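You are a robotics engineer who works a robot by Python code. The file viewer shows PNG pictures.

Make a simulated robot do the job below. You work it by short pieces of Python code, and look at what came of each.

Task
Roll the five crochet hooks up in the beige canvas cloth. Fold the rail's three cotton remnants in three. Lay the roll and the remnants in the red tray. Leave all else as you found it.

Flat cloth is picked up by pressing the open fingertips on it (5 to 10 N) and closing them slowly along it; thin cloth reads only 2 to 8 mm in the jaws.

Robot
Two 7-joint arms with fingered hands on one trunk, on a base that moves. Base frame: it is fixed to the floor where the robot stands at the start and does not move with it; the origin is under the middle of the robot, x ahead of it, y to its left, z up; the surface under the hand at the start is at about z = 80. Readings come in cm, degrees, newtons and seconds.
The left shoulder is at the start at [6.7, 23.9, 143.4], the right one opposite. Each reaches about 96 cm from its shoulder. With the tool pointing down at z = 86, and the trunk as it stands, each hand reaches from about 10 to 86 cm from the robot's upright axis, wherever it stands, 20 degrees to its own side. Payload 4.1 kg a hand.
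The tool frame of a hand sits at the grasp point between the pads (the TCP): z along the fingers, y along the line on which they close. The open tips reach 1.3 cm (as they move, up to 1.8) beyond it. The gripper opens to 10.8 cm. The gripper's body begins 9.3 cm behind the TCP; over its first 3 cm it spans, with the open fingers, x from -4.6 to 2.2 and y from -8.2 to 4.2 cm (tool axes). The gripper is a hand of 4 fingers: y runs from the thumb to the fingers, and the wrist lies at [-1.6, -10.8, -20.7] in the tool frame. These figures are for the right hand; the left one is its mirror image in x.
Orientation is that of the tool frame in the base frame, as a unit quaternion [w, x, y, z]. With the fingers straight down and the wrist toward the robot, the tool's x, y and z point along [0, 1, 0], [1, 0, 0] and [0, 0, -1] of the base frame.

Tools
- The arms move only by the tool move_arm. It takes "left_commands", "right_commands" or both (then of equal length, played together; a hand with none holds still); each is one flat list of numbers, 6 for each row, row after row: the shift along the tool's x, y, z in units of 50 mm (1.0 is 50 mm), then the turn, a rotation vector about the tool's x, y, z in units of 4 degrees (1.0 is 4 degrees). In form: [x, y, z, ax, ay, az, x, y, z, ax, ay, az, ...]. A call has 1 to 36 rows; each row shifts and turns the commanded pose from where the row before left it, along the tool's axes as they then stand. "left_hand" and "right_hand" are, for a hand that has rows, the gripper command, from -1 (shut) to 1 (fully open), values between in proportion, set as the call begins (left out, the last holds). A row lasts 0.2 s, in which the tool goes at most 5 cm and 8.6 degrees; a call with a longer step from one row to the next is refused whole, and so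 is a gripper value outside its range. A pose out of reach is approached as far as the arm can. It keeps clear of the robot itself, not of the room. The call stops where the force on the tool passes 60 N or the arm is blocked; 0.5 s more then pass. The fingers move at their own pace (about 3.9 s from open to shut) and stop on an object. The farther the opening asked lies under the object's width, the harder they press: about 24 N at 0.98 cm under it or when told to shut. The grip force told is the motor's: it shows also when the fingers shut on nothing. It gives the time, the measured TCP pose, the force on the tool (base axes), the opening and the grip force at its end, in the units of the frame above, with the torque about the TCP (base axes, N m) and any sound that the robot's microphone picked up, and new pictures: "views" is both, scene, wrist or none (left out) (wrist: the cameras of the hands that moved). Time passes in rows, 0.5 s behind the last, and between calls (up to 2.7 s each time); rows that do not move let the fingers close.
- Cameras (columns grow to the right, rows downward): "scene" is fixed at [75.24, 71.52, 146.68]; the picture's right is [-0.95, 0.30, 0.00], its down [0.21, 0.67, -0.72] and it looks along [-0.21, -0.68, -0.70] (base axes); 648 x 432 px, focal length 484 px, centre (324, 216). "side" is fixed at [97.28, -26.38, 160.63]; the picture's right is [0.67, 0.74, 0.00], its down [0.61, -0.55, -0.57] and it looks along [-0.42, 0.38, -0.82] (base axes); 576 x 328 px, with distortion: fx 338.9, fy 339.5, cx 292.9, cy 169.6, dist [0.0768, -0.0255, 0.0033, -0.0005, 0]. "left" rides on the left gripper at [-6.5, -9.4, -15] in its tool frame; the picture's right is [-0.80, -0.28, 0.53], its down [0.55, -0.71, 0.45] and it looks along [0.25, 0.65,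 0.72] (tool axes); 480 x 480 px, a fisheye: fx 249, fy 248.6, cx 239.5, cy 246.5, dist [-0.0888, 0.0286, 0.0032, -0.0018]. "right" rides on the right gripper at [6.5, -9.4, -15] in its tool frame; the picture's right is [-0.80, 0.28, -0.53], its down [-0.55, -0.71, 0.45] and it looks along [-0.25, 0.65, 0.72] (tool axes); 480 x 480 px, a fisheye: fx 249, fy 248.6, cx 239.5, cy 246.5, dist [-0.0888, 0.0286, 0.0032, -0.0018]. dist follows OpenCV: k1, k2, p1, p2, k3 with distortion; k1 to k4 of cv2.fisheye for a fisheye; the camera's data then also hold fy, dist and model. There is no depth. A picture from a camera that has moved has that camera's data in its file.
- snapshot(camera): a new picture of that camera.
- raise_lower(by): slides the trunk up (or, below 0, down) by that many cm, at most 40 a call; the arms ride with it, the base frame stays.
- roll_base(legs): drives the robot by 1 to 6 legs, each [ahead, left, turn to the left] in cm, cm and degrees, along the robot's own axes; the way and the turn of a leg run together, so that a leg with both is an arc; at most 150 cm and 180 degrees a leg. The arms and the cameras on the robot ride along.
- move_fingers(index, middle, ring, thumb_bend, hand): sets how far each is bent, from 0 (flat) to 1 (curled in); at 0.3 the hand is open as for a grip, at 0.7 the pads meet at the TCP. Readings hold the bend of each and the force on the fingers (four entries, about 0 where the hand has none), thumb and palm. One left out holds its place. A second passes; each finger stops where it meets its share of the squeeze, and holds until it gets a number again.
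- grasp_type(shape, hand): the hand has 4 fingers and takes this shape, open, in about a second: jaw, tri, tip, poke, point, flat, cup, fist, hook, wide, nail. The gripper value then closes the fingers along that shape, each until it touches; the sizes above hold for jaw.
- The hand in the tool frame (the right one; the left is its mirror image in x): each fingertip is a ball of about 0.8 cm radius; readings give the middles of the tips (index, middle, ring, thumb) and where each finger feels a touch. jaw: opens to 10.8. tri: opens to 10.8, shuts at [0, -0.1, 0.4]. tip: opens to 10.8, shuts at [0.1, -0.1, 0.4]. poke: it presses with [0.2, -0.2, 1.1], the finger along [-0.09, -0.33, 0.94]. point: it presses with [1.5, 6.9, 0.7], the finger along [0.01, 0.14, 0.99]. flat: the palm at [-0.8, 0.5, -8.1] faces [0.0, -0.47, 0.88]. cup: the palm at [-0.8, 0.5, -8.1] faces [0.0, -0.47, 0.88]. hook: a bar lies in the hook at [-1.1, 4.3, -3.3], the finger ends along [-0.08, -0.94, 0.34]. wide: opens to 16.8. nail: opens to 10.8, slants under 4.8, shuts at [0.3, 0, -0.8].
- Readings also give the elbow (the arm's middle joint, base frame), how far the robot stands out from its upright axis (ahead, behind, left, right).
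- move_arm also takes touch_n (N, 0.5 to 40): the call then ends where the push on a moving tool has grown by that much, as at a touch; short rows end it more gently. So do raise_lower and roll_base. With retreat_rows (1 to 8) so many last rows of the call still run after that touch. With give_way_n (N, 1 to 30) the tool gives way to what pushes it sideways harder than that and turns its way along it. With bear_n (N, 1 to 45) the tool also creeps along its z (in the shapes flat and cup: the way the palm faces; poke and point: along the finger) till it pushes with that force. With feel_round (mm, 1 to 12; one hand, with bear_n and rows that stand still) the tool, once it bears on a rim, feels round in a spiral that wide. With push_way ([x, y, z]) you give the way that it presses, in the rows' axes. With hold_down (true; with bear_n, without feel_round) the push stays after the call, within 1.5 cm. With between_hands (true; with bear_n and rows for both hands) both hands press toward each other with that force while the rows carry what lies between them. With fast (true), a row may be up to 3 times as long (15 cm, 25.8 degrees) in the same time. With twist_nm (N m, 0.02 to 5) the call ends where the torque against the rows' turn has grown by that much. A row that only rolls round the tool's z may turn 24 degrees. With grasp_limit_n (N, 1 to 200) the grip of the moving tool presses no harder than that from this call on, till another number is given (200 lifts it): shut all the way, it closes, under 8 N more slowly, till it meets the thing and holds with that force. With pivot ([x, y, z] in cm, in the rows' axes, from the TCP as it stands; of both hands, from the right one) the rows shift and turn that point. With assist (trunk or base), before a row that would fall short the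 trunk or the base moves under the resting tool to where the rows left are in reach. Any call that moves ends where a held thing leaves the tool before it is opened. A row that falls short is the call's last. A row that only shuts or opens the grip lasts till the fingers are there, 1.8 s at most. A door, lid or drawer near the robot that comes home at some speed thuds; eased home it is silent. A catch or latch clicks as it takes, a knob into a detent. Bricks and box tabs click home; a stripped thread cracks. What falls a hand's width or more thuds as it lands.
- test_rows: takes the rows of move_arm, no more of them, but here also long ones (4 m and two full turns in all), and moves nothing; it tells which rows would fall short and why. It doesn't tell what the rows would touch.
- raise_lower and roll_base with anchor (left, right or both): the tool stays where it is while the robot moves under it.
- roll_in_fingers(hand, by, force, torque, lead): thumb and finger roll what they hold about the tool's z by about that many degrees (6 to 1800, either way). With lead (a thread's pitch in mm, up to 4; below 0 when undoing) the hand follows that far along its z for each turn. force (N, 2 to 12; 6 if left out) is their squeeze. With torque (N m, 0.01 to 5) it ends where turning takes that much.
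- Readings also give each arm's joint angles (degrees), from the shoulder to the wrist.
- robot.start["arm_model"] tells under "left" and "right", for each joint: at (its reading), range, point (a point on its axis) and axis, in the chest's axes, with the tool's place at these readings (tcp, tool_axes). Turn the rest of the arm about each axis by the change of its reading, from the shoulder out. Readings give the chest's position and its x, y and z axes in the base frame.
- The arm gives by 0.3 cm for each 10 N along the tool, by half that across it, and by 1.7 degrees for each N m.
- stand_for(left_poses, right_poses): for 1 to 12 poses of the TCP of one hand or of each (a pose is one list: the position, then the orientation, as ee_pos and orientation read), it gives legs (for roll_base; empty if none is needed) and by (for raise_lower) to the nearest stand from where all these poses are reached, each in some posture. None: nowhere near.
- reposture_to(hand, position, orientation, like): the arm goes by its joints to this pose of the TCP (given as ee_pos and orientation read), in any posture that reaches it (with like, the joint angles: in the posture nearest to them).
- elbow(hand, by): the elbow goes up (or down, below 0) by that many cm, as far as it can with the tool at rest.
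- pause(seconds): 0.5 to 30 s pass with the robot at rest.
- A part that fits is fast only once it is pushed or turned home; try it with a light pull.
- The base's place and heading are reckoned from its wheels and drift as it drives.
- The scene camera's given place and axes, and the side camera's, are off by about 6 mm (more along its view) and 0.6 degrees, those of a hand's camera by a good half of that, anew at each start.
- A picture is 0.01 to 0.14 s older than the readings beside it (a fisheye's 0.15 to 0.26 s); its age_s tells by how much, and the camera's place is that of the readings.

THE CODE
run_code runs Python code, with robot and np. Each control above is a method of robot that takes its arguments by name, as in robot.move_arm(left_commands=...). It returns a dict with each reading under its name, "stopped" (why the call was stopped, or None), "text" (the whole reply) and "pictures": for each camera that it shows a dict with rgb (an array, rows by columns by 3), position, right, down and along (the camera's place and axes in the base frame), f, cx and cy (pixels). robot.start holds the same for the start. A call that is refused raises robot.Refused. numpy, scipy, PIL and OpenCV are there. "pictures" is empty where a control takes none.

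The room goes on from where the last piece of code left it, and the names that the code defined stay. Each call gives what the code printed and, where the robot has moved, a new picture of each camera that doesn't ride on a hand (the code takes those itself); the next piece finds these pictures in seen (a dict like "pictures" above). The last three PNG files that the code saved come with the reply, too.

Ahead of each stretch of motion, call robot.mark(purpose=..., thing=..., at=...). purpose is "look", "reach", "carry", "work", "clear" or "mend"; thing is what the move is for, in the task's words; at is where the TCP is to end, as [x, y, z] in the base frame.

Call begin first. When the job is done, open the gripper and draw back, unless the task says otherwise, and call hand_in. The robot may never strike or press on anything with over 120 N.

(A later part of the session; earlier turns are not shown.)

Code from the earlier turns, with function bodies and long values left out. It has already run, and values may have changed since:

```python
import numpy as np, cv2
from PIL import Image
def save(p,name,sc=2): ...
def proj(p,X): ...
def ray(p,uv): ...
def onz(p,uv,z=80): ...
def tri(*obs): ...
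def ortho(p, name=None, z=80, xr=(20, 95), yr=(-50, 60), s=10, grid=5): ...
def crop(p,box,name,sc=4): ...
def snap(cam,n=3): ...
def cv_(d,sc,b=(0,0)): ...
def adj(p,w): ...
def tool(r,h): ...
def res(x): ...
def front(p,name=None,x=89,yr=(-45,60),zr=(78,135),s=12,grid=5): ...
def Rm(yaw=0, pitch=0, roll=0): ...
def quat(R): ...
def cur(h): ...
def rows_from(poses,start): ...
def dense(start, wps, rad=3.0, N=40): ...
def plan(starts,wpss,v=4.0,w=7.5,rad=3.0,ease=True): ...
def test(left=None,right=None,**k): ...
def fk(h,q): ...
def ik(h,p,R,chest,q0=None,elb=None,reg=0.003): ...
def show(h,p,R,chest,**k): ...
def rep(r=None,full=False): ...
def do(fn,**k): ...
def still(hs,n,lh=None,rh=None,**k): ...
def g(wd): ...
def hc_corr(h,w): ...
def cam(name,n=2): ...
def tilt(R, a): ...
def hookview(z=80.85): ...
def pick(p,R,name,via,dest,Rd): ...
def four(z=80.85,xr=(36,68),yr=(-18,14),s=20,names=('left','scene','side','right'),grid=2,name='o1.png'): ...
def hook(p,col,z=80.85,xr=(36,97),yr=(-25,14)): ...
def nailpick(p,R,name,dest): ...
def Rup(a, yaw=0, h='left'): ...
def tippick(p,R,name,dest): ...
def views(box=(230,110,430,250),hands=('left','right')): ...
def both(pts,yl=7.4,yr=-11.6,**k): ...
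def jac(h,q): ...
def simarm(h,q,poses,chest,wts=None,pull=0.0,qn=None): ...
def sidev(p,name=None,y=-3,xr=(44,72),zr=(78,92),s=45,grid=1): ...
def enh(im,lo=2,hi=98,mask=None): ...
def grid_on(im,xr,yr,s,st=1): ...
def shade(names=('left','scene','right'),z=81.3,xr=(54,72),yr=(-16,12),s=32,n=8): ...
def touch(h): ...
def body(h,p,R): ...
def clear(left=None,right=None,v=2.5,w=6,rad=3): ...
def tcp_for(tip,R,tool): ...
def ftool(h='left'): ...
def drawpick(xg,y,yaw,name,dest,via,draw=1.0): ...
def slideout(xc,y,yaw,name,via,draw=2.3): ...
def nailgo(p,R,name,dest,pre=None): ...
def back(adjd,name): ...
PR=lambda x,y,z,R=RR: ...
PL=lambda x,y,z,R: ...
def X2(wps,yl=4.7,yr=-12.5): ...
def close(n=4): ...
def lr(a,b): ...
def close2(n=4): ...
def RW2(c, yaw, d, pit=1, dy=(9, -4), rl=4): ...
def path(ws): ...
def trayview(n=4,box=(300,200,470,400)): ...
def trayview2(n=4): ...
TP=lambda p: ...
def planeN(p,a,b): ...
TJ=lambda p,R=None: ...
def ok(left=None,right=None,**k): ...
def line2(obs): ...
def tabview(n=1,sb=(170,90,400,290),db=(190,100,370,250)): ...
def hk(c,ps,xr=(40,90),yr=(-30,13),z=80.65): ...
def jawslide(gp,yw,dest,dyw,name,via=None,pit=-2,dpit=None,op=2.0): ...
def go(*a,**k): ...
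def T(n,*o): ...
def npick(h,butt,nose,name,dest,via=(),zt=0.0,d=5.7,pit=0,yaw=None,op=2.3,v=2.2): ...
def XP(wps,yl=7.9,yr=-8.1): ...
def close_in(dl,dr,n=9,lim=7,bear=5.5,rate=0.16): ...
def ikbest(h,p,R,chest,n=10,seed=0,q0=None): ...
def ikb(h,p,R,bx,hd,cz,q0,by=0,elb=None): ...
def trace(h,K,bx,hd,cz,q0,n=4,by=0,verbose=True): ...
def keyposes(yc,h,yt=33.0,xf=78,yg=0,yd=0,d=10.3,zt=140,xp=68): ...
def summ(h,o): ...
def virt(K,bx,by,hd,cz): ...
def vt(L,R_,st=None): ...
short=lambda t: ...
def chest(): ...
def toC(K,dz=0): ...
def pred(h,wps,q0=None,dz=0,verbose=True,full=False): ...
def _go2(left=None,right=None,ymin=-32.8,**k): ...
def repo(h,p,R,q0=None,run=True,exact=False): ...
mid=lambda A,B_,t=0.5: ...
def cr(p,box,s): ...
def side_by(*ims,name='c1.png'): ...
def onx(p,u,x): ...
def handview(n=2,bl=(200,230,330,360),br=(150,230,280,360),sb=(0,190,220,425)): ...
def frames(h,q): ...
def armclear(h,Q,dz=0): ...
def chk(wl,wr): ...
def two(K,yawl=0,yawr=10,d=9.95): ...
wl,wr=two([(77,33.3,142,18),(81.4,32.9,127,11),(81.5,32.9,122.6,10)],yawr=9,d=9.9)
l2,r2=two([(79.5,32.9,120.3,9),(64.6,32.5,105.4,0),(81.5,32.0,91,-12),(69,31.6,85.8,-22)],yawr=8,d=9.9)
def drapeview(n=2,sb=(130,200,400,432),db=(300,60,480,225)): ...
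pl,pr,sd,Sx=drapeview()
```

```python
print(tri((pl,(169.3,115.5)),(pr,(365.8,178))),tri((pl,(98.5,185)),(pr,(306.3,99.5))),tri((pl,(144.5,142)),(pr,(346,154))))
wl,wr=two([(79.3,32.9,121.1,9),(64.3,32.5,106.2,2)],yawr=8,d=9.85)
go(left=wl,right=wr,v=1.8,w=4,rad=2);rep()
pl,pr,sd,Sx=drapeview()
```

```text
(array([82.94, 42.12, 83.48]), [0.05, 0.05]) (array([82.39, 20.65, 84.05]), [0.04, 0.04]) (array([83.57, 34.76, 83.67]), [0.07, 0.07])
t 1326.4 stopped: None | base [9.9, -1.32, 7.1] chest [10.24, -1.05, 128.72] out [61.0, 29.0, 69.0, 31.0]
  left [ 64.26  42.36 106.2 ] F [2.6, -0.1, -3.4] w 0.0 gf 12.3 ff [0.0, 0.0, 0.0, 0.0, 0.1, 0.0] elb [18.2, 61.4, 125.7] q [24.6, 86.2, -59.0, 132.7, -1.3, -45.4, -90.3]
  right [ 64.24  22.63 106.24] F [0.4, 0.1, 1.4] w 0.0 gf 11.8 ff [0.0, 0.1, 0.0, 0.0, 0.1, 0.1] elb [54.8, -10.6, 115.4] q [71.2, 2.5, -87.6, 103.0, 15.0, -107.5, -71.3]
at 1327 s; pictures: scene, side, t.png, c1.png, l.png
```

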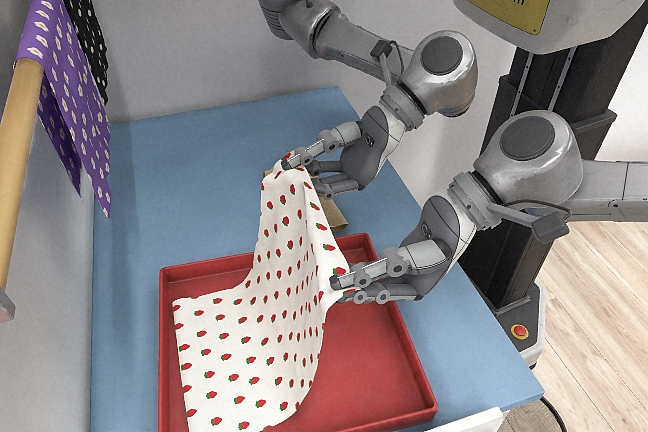

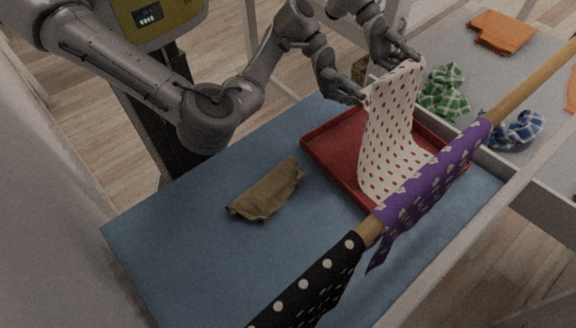

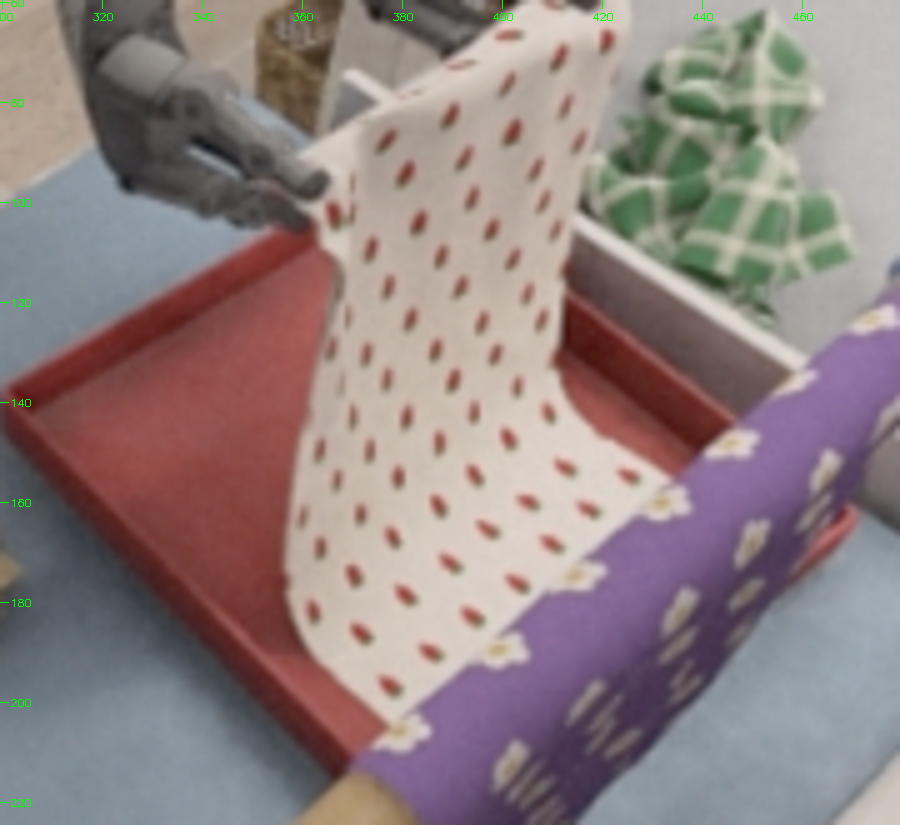

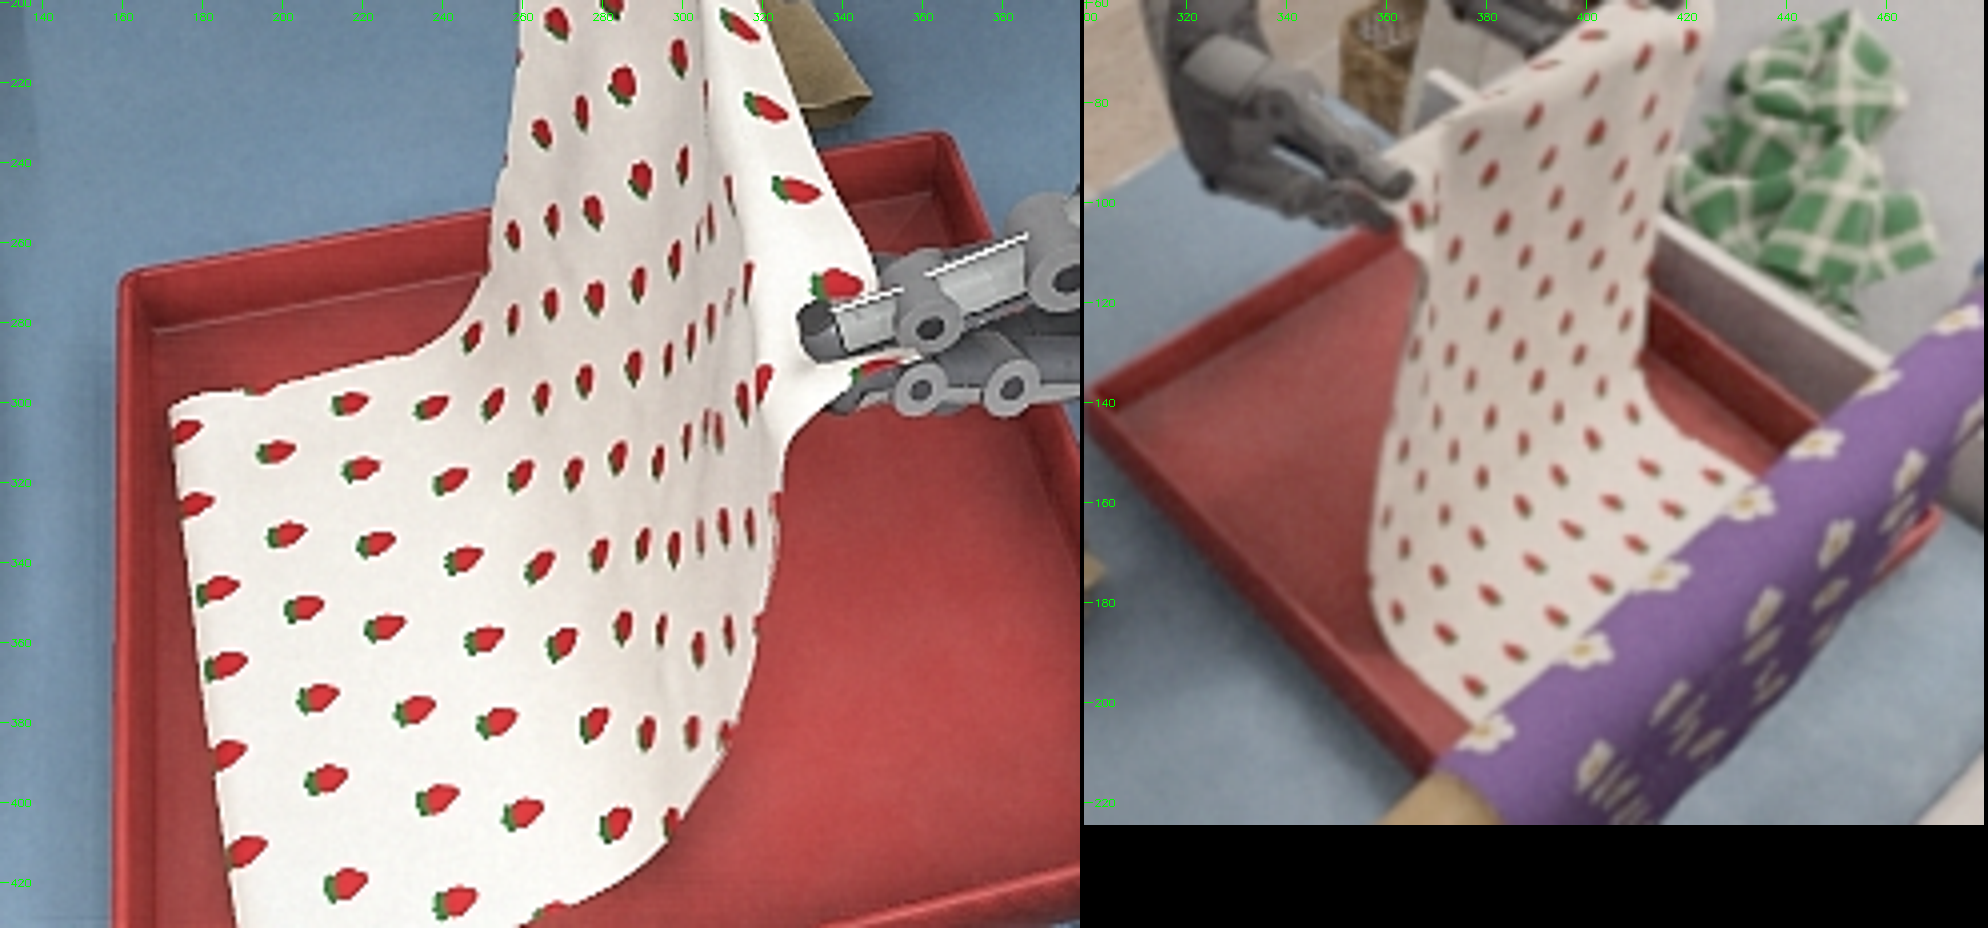

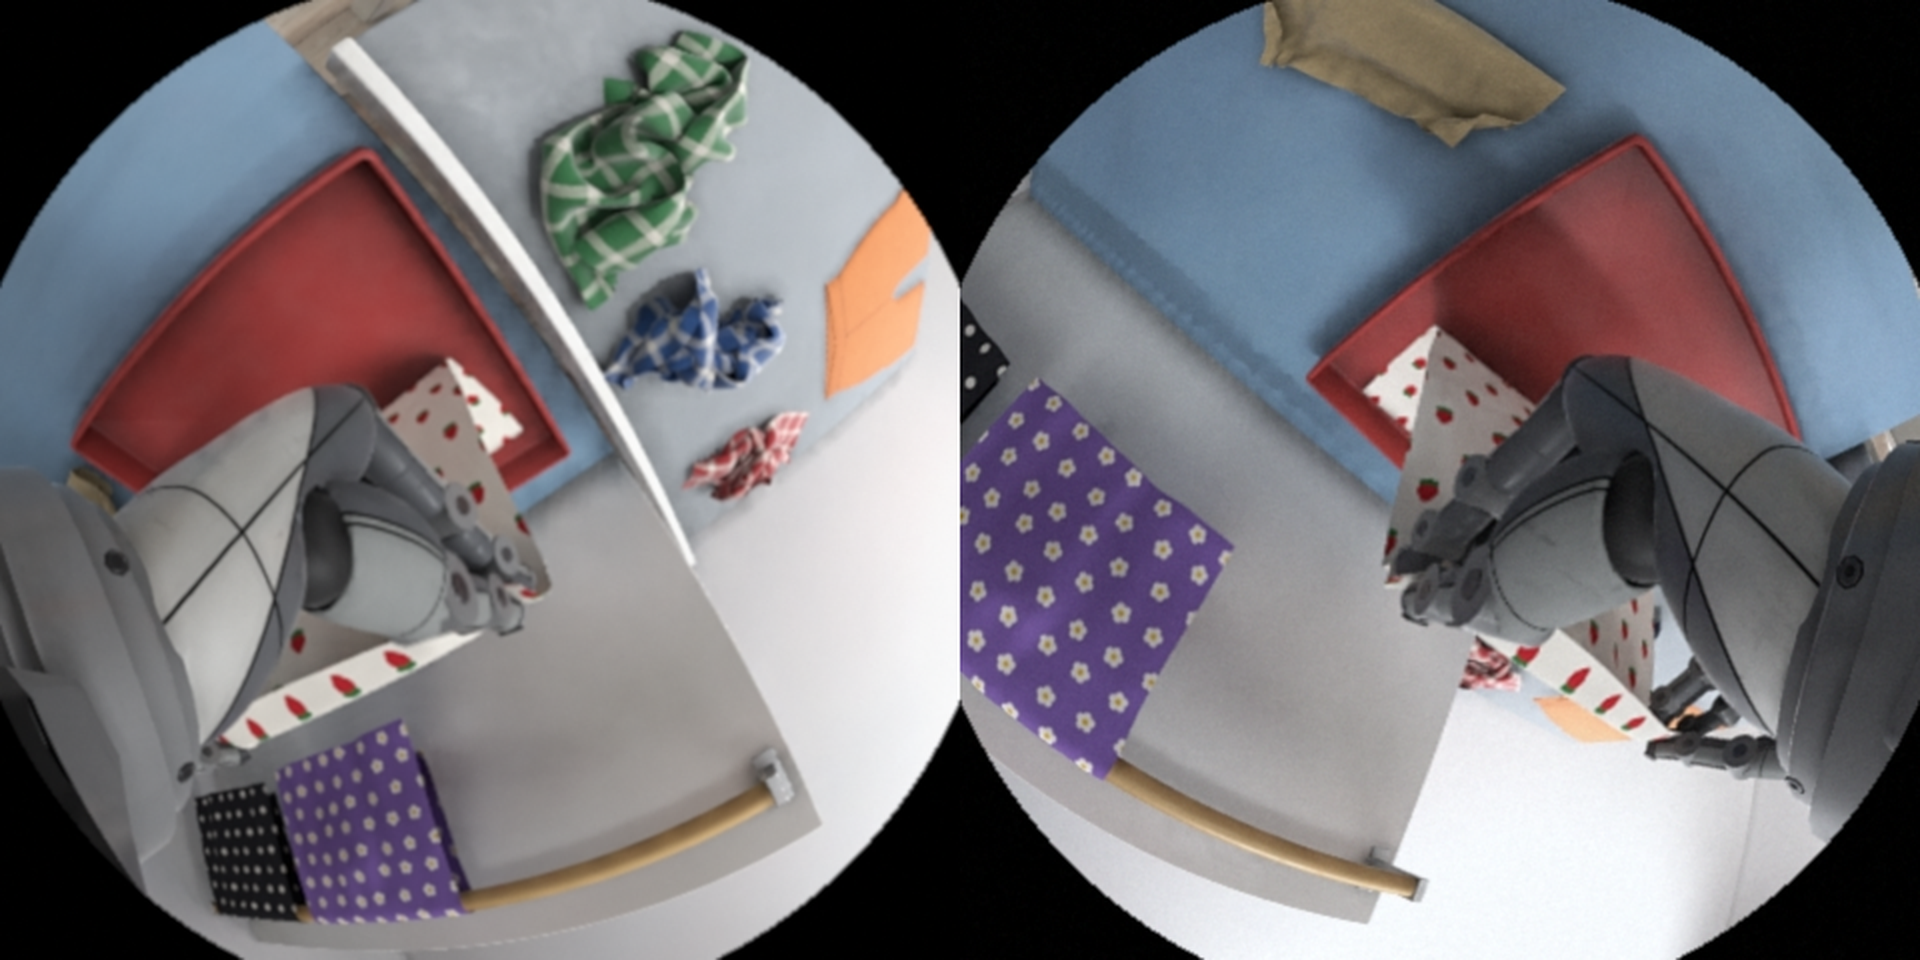

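```python
Sx=cam('scene',4);pl=cam('left',3);pr=cam('right',3)
side_by(cr(Sx,(160,285,260,432),6),cr(pl,(205,165,285,245),8),cr(pr,(185,150,255,230),8),name='c1.png')
side_by(*[ortho(p,None,z=80.7,xr=(62,90),yr=(14,50),s=18,grid=2) for p in(Sx,pl,pr)],name='o1.png')
```

```text
at 1331 s; pictures: t.png, c1.png, o1.png
```

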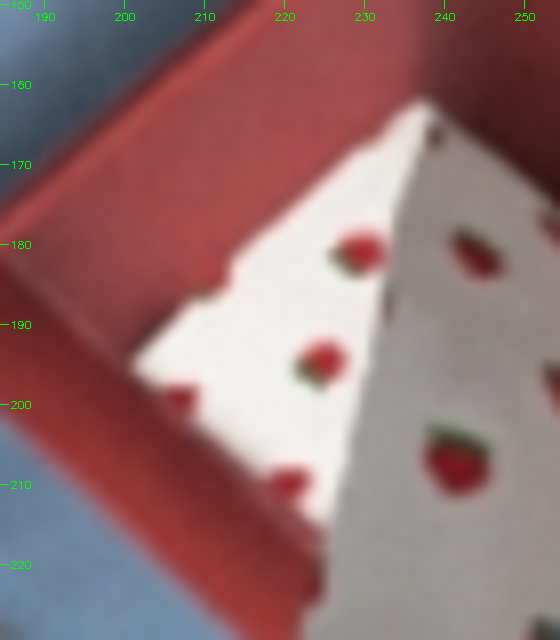

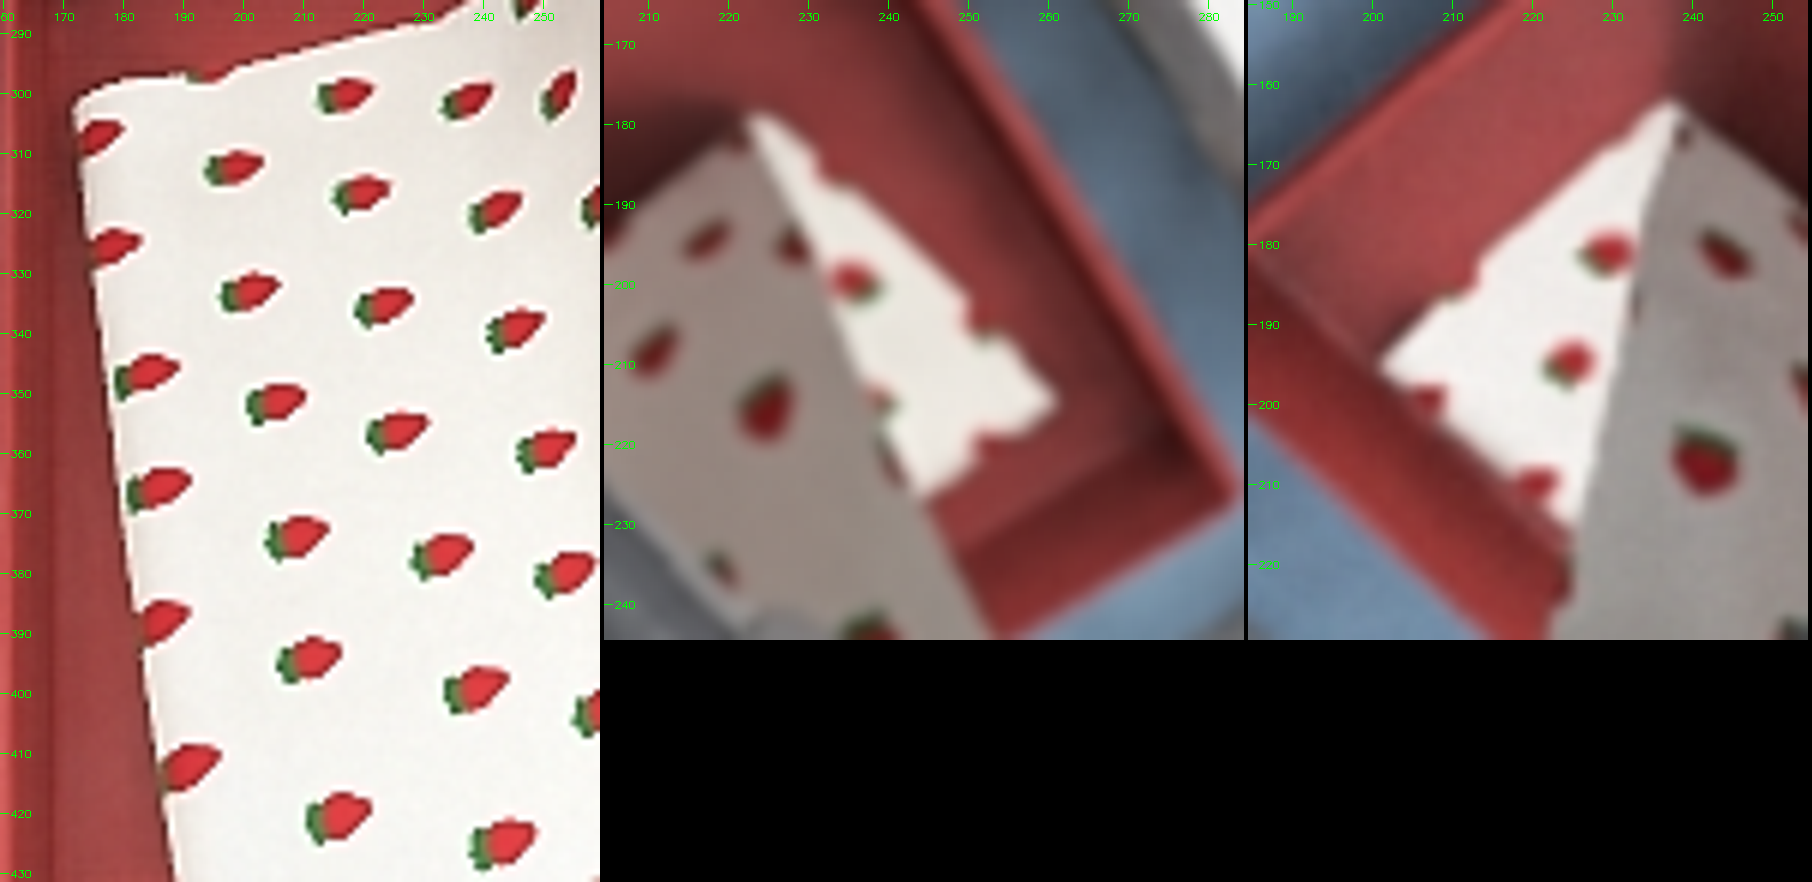

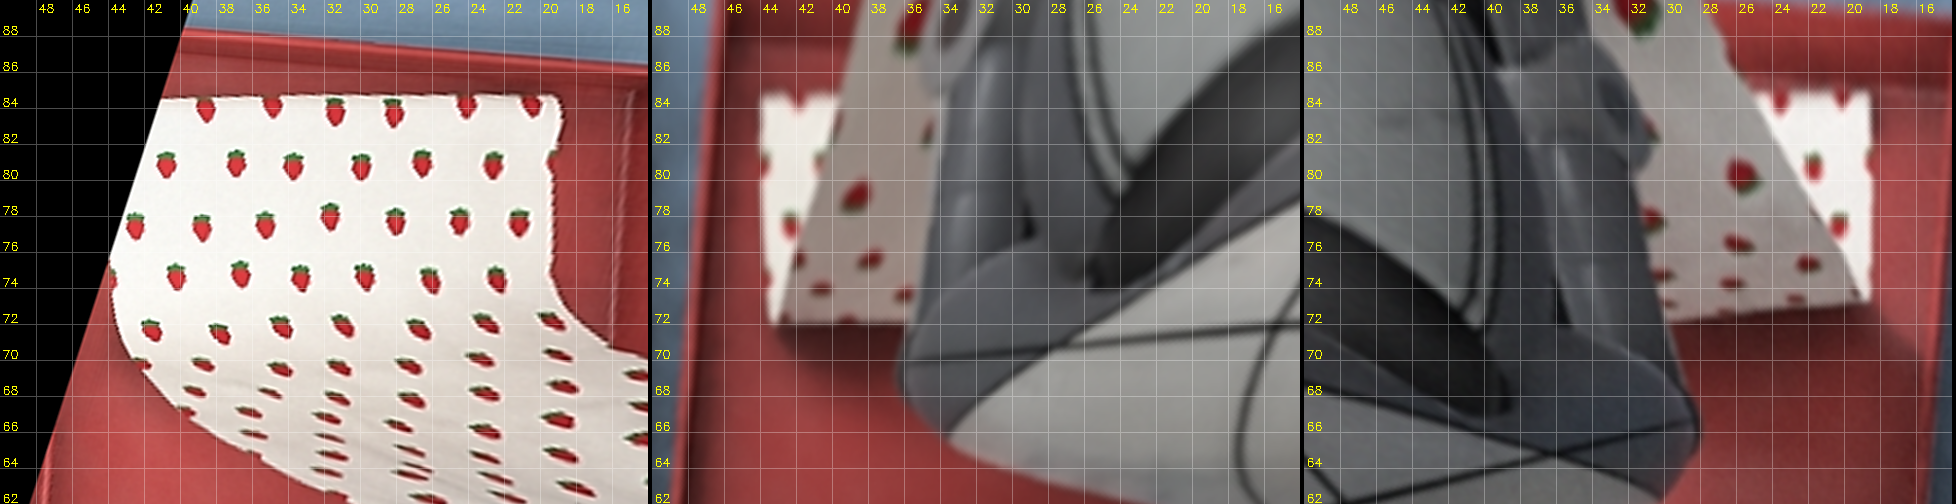

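```python
robot.mark(purpose='mend',thing='strawberry cotton remnant',at=[82.5,42.7,125.3])
wl,wr=two([(76,32.8,120.5,8),(82.5,32.9,125.6,10)],yawr=9,d=9.85)
chk(wl,wr)
go(left=wl,right=wr,v=2.0,w=4,rad=4);rep()
pl,pr,sd,Sx=drapeview()
side_by(cr(pl,(85,90,200,205),7),cr(pr,(280,80,395,200),7),name='c2.png')
```

```text
left q [  60.   76.  -60.  114.   33.  -47. -112.] qmin [  26.   76.  -60.  114.    0.  -47. -112.] qmax [ 60.  86. -59. 133.  33. -45. -91.] elbow [ 31.1  58.7 129.7] y 58.7 61.7 zmin 125.8 wrist y 40.6 41.1 zmin 117.1
   arm clearance (np.float64(21.9), 'divider', array([ 40.,  41., 112.]))
right q [ 88.  12. -75.  87.  23. -88. -89.] qmin [  72.    3.  -87.   87.   15. -107.  -89.] qmax [ 88.  12. -75. 103.  23. -88. -72.] elbow [ 58.8 -12.5 128.2] y -12.6 -10.4 zmin 116.0 wrist y 21.1 21.5 zmin 117.2
   arm clearance (np.float64(22.0), 'wall', array([ 59., -13., 127.]))
every row is in reach
t 1334.9 stopped: None | base [9.9, -1.33, 7.1] chest [10.41, -1.07, 128.71] out [79.0, 29.0, 64.0, 31.0]
  left [ 82.49  42.74 125.57] F [0.5, 0.2, -1.7] w 0.0 gf 12.2 ff [0.1, 0.0, 0.0, 0.0, 0.1, 0.1] elb [30.7, 58.5, 130.3] q [59.9, 77.4, -60.1, 114.6, 32.9, -46.6, -111.4]
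  right [ 82.63  23.12 125.53] F [-0.8, -2.8, -0.7] w 0.0 gf 12.2 ff [0.0, 0.1, 0.0, 0.1, 0.1, 0.0] elb [58.8, -13.1, 128.3] q [87.7, 12.7, -74.3, 87.7, 23.7, -88.3, -88.9]
at 1336 s; pictures: scene, side, l.png, t.png, c2.png
```

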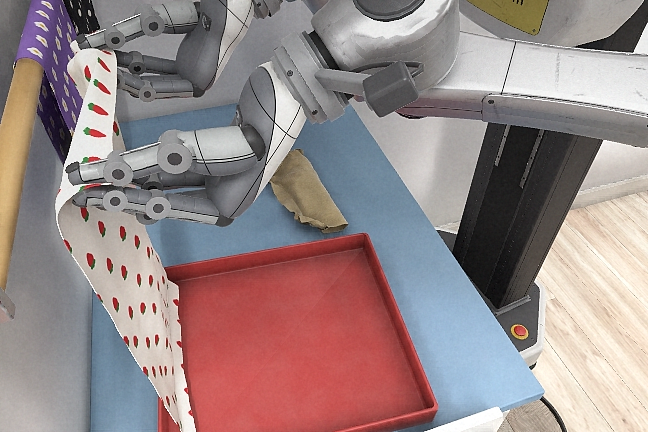

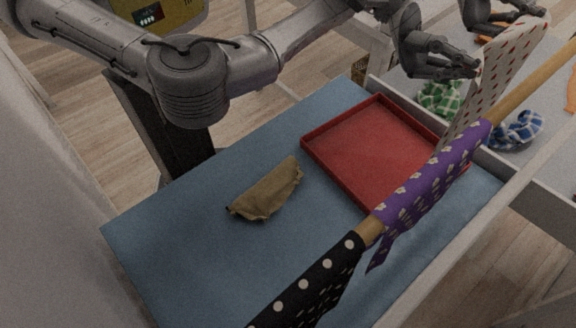

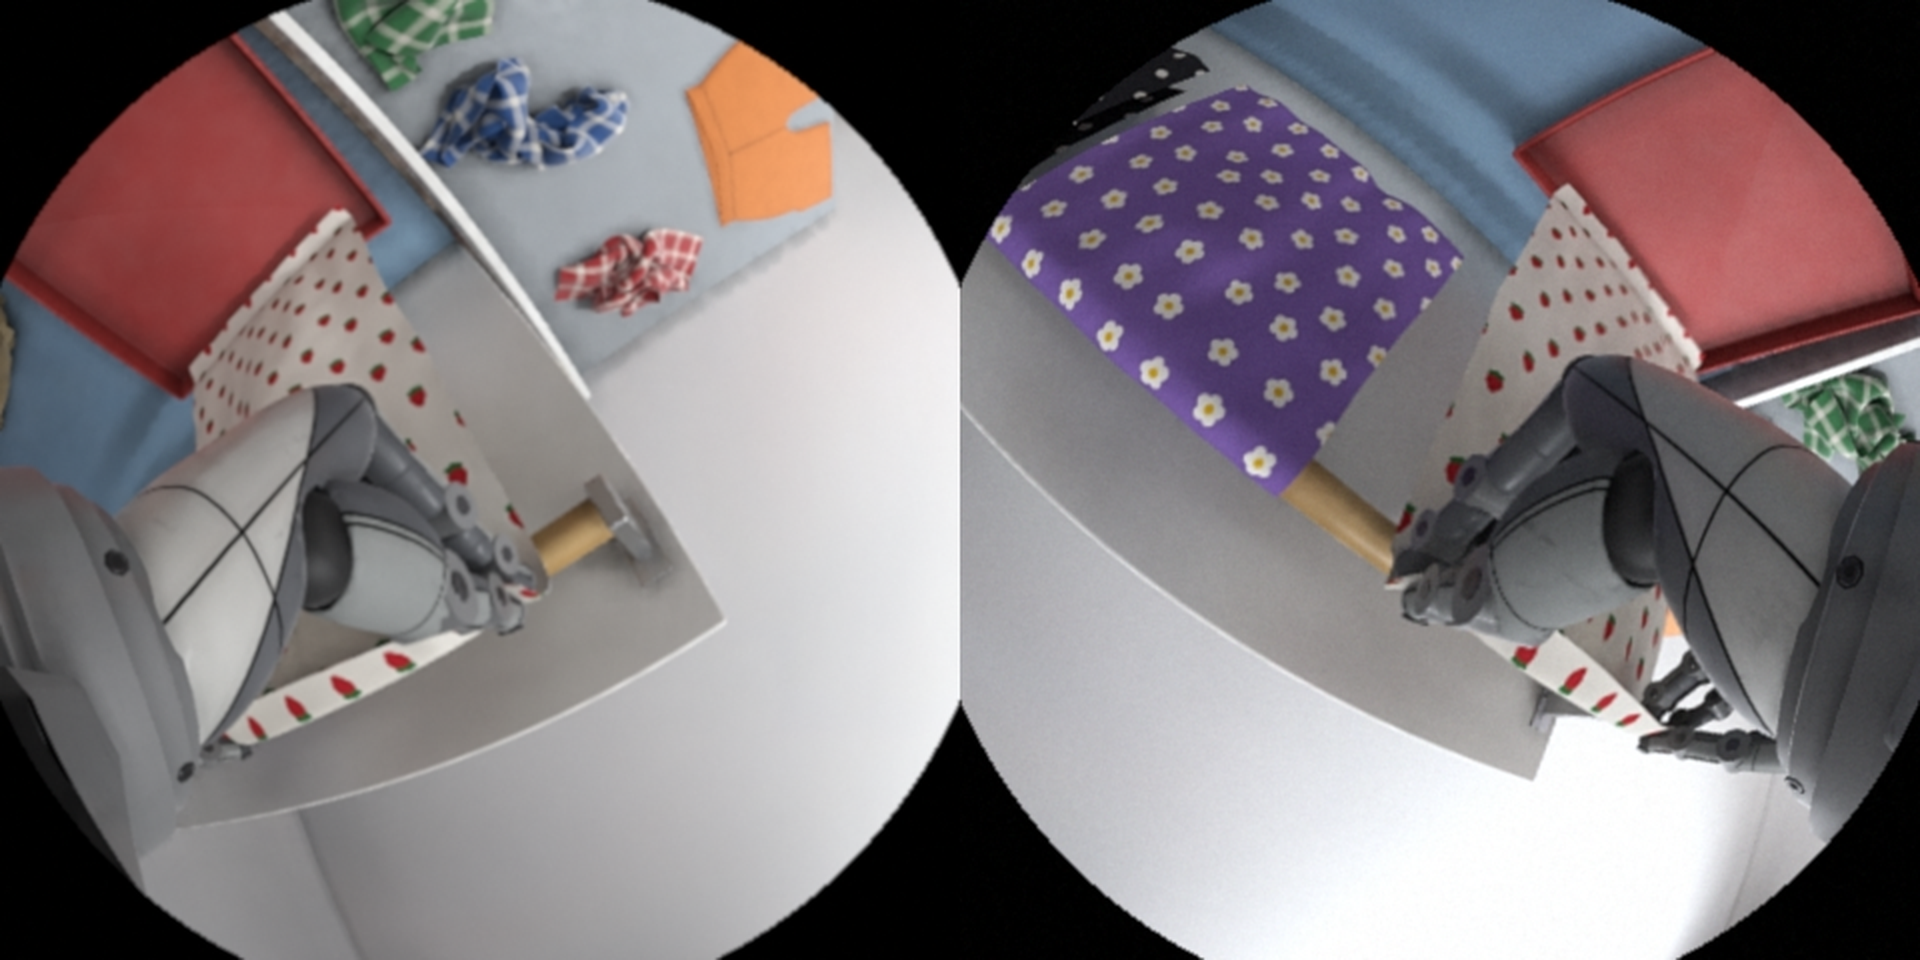

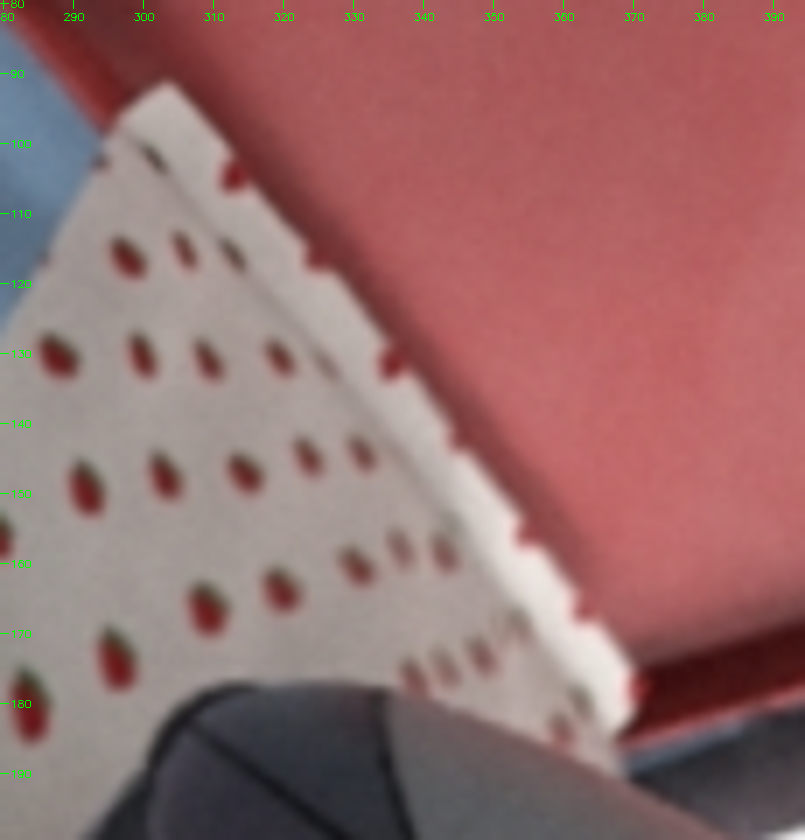

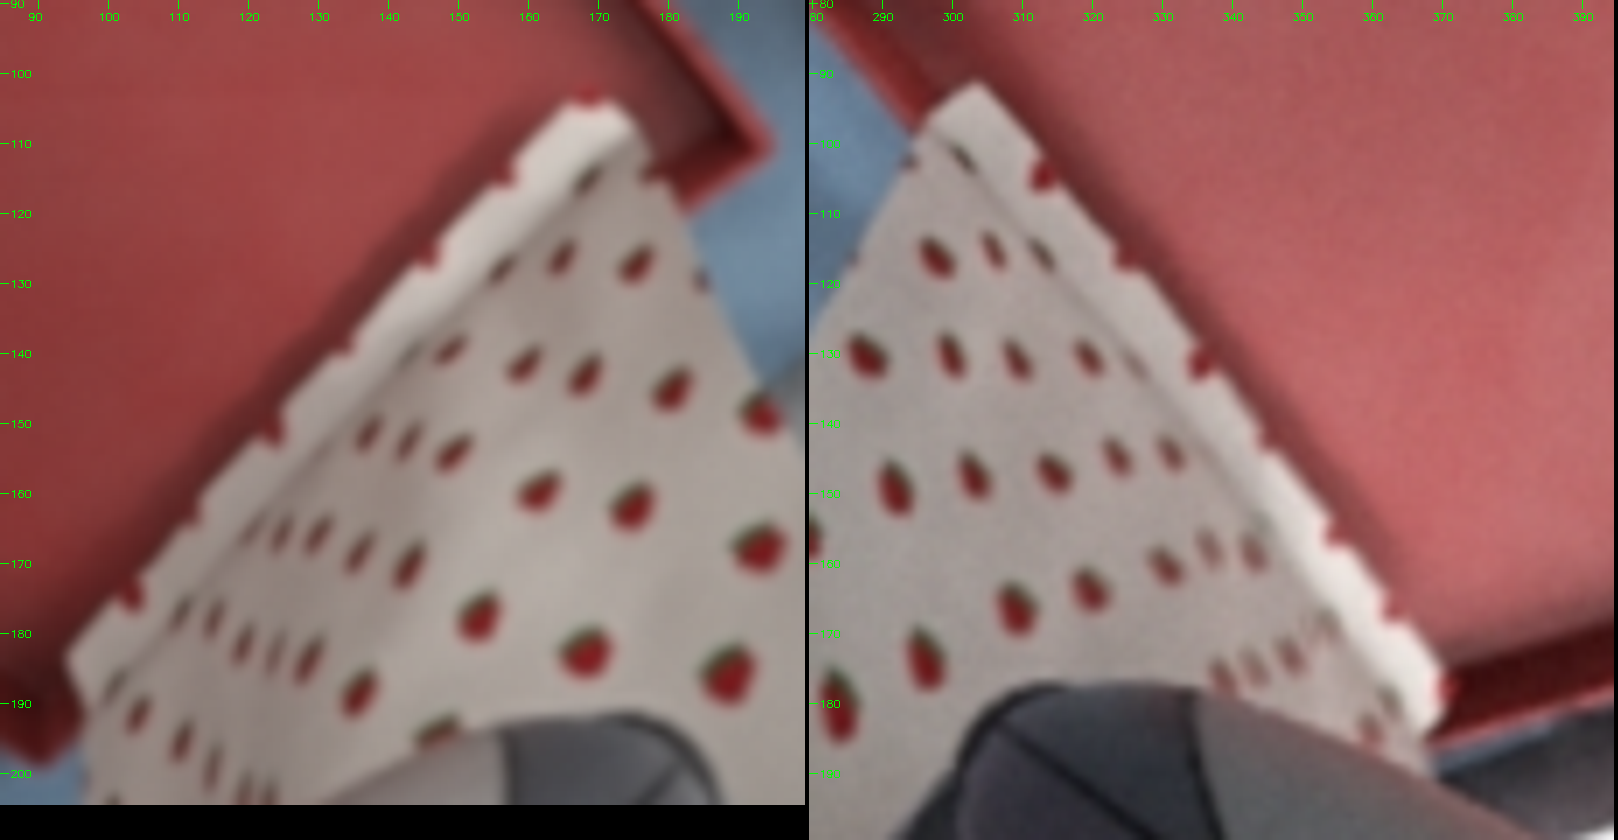

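```python
A=[(168,103),(156.5,115),(145.5,126.5),(133.5,140),(123.5,152),(112,164),(103,174.5)];Bq=[(370,177.5),(362.5,166.5),(354.5,155.5),(345,142.5),(335.5,131),(324.5,116.5),(313,104.5)]
for a,b in zip(A,Bq): print('edge',tri((pl,a),(pr,b)))
for a,b in (((168.5,115),(362,179)),((156,128),(353,169)),((110.5,177),(313,116)),((101,187.5),(301.5,102))): print('crease',tri((pl,a),(pr,b)))
pl2=cam('left',3);pr2=cam('right',3);Sx=cam('scene',3)
side_by(cr(pl2,(85,90,200,205),7),cr(pr2,(280,80,395,200),7),cr(Sx,(150,260,220,432),5),name='c2.png')
```

```text
edge (array([82.81, 43.67, 84.24]), [0.31, 0.31])
edge (array([83.06, 40.29, 84.24]), [0.19, 0.19])
edge (array([83.24, 36.99, 84.28]), [0.13, 0.13])
edge (array([83.34, 33.19, 84.53]), [0.01, 0.01])
edge (array([83.46, 29.83, 84.86]), [0.05, 0.05])
edge (array([83.35, 25.98, 84.85]), [0.05, 0.05])
edge (array([83.44, 22.6 , 84.9 ]), [0.04, 0.04])
crease (array([84.34, 42.21, 85.9 ]), [0.22, 0.22])
crease (array([84.57, 38.67, 86.43]), [0.3, 0.3])
crease (array([84.53, 24.18, 86.86]), [0.0, 0.0])
crease (array([84.42, 20.61, 86.8 ]), [0.04, 0.04])
at 1338 s; pictures: t.png, c2.png
```

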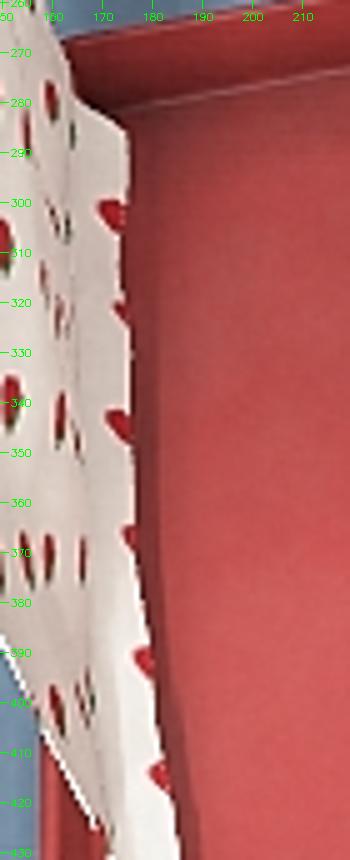

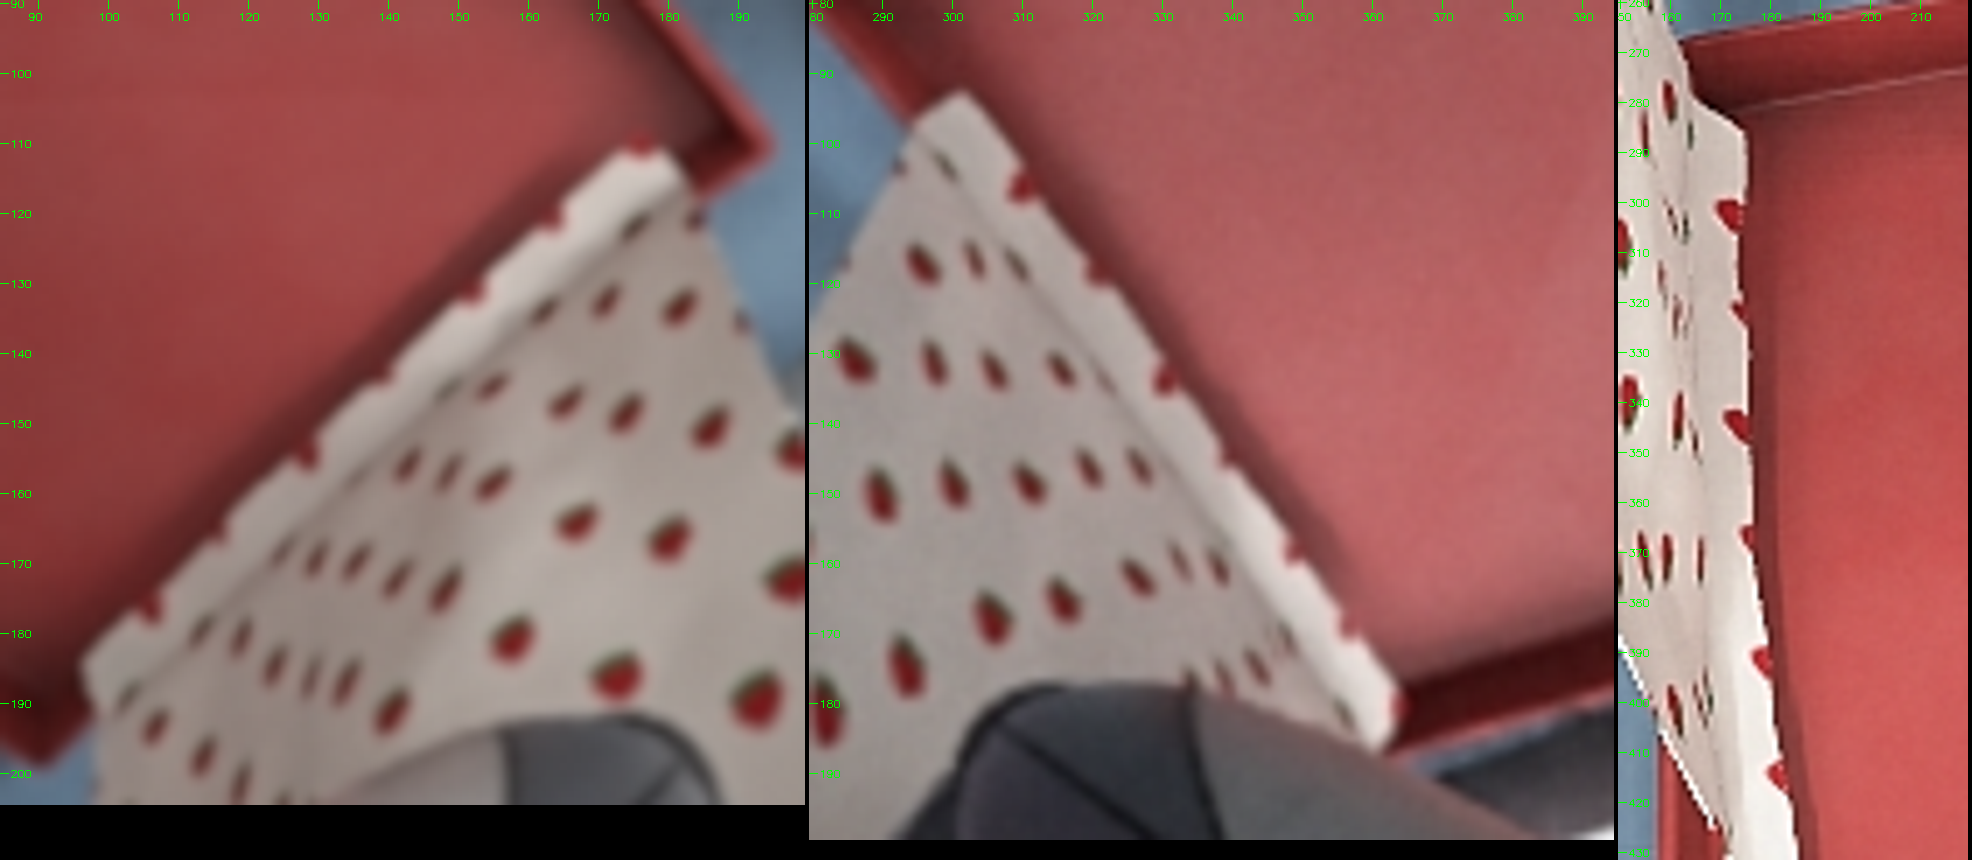

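```python
wl,wr=two([(83.0,32.9,122.3,10),(80.5,32.9,121.3,10),(74.5,32.8,119.7,9)],yawr=9,d=9.85)
go(left=wl,right=wr,v=1.0,w=4,rad=1);rep()
pl=cam('left',2);pr=cam('right',2);Sx=cam('scene',2)
side_by(cr(pl,(105,110,230,235),6),cr(pr,(250,100,375,225),6),cr(Sx,(160,270,270,432),5),name='c2.png')
```

```text
t 1340.7 stopped: None | base [9.9, -1.32, 7.1] chest [10.34, -1.05, 128.72] out [71.0, 29.0, 67.0, 31.0]
  left [ 74.61  42.69 119.63] F [1.5, 2.2, -1.6] w 0.0 gf 12.0 ff [0.0, 0.1, 0.0, 0.1, 0.1, 0.0] elb [24.4, 60.49, 128.9] q [45.6, 84.0, -57.7, 126.1, 18.5, -45.8, -100.7]
  right [ 74.55  22.93 119.69] F [0.5, 0.5, -0.5] w 0.0 gf 12.4 ff [0.1, 0.0, 0.0, 0.1, 0.0, 0.0] elb [58.1, -12.5, 124.0] q [82.3, 9.8, -78.4, 98.3, 18.4, -99.4, -81.3]
at 1341 s; pictures: scene, side, t.png
```

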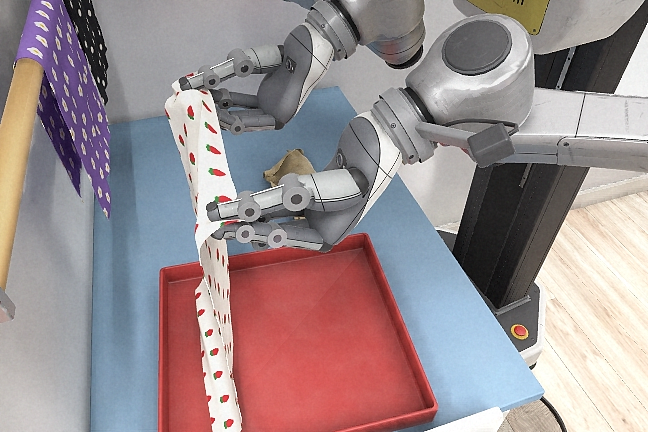

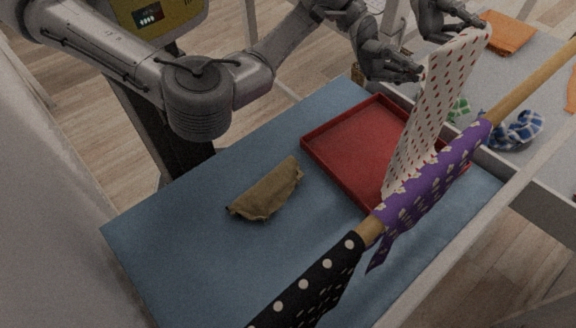

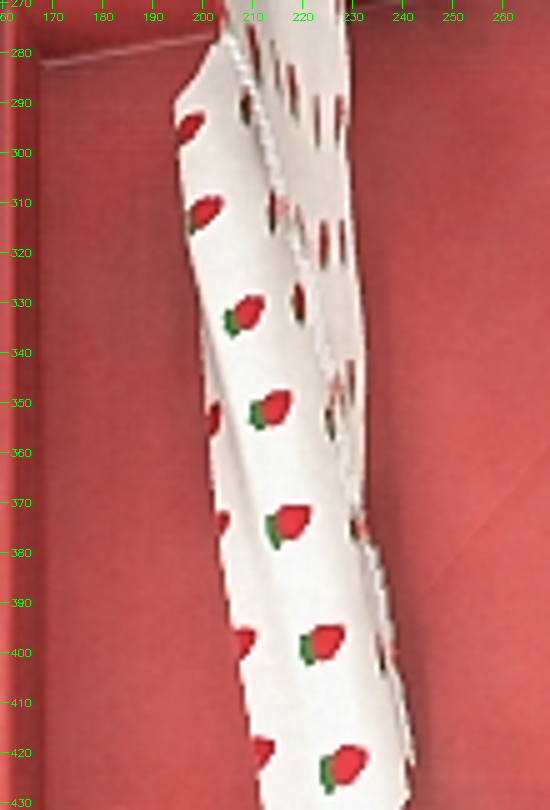

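```python
def cr(p,box,s):
    crop(p,box,'t.png',s);a=np.array(Image.open('t.png').convert('RGB'));return a
sd=cam('side',8);q=dict(sd);q['rgb']=np.clip((sd['rgb']/255.)**0.7*300,0,255).astype(np.uint8)
side_by(cr(pl,(150,110,230,190),7),cr(pr,(250,100,330,180),7),cr(q,(365,140,445,220),7),name='d1.png')
print([onz(Sx,u,80.6).round(1) for u in[(194.5,290),(200,335),(203,370),(211,430)]])
```

```text
[array([80.9, 17.8, 80.6]), array([81.2, 26.8, 80.6]), array([81.5, 32.8, 80.6]), array([81.7, 41.8, 80.6])]
at 1342 s; pictures: t.png, d1.png
```

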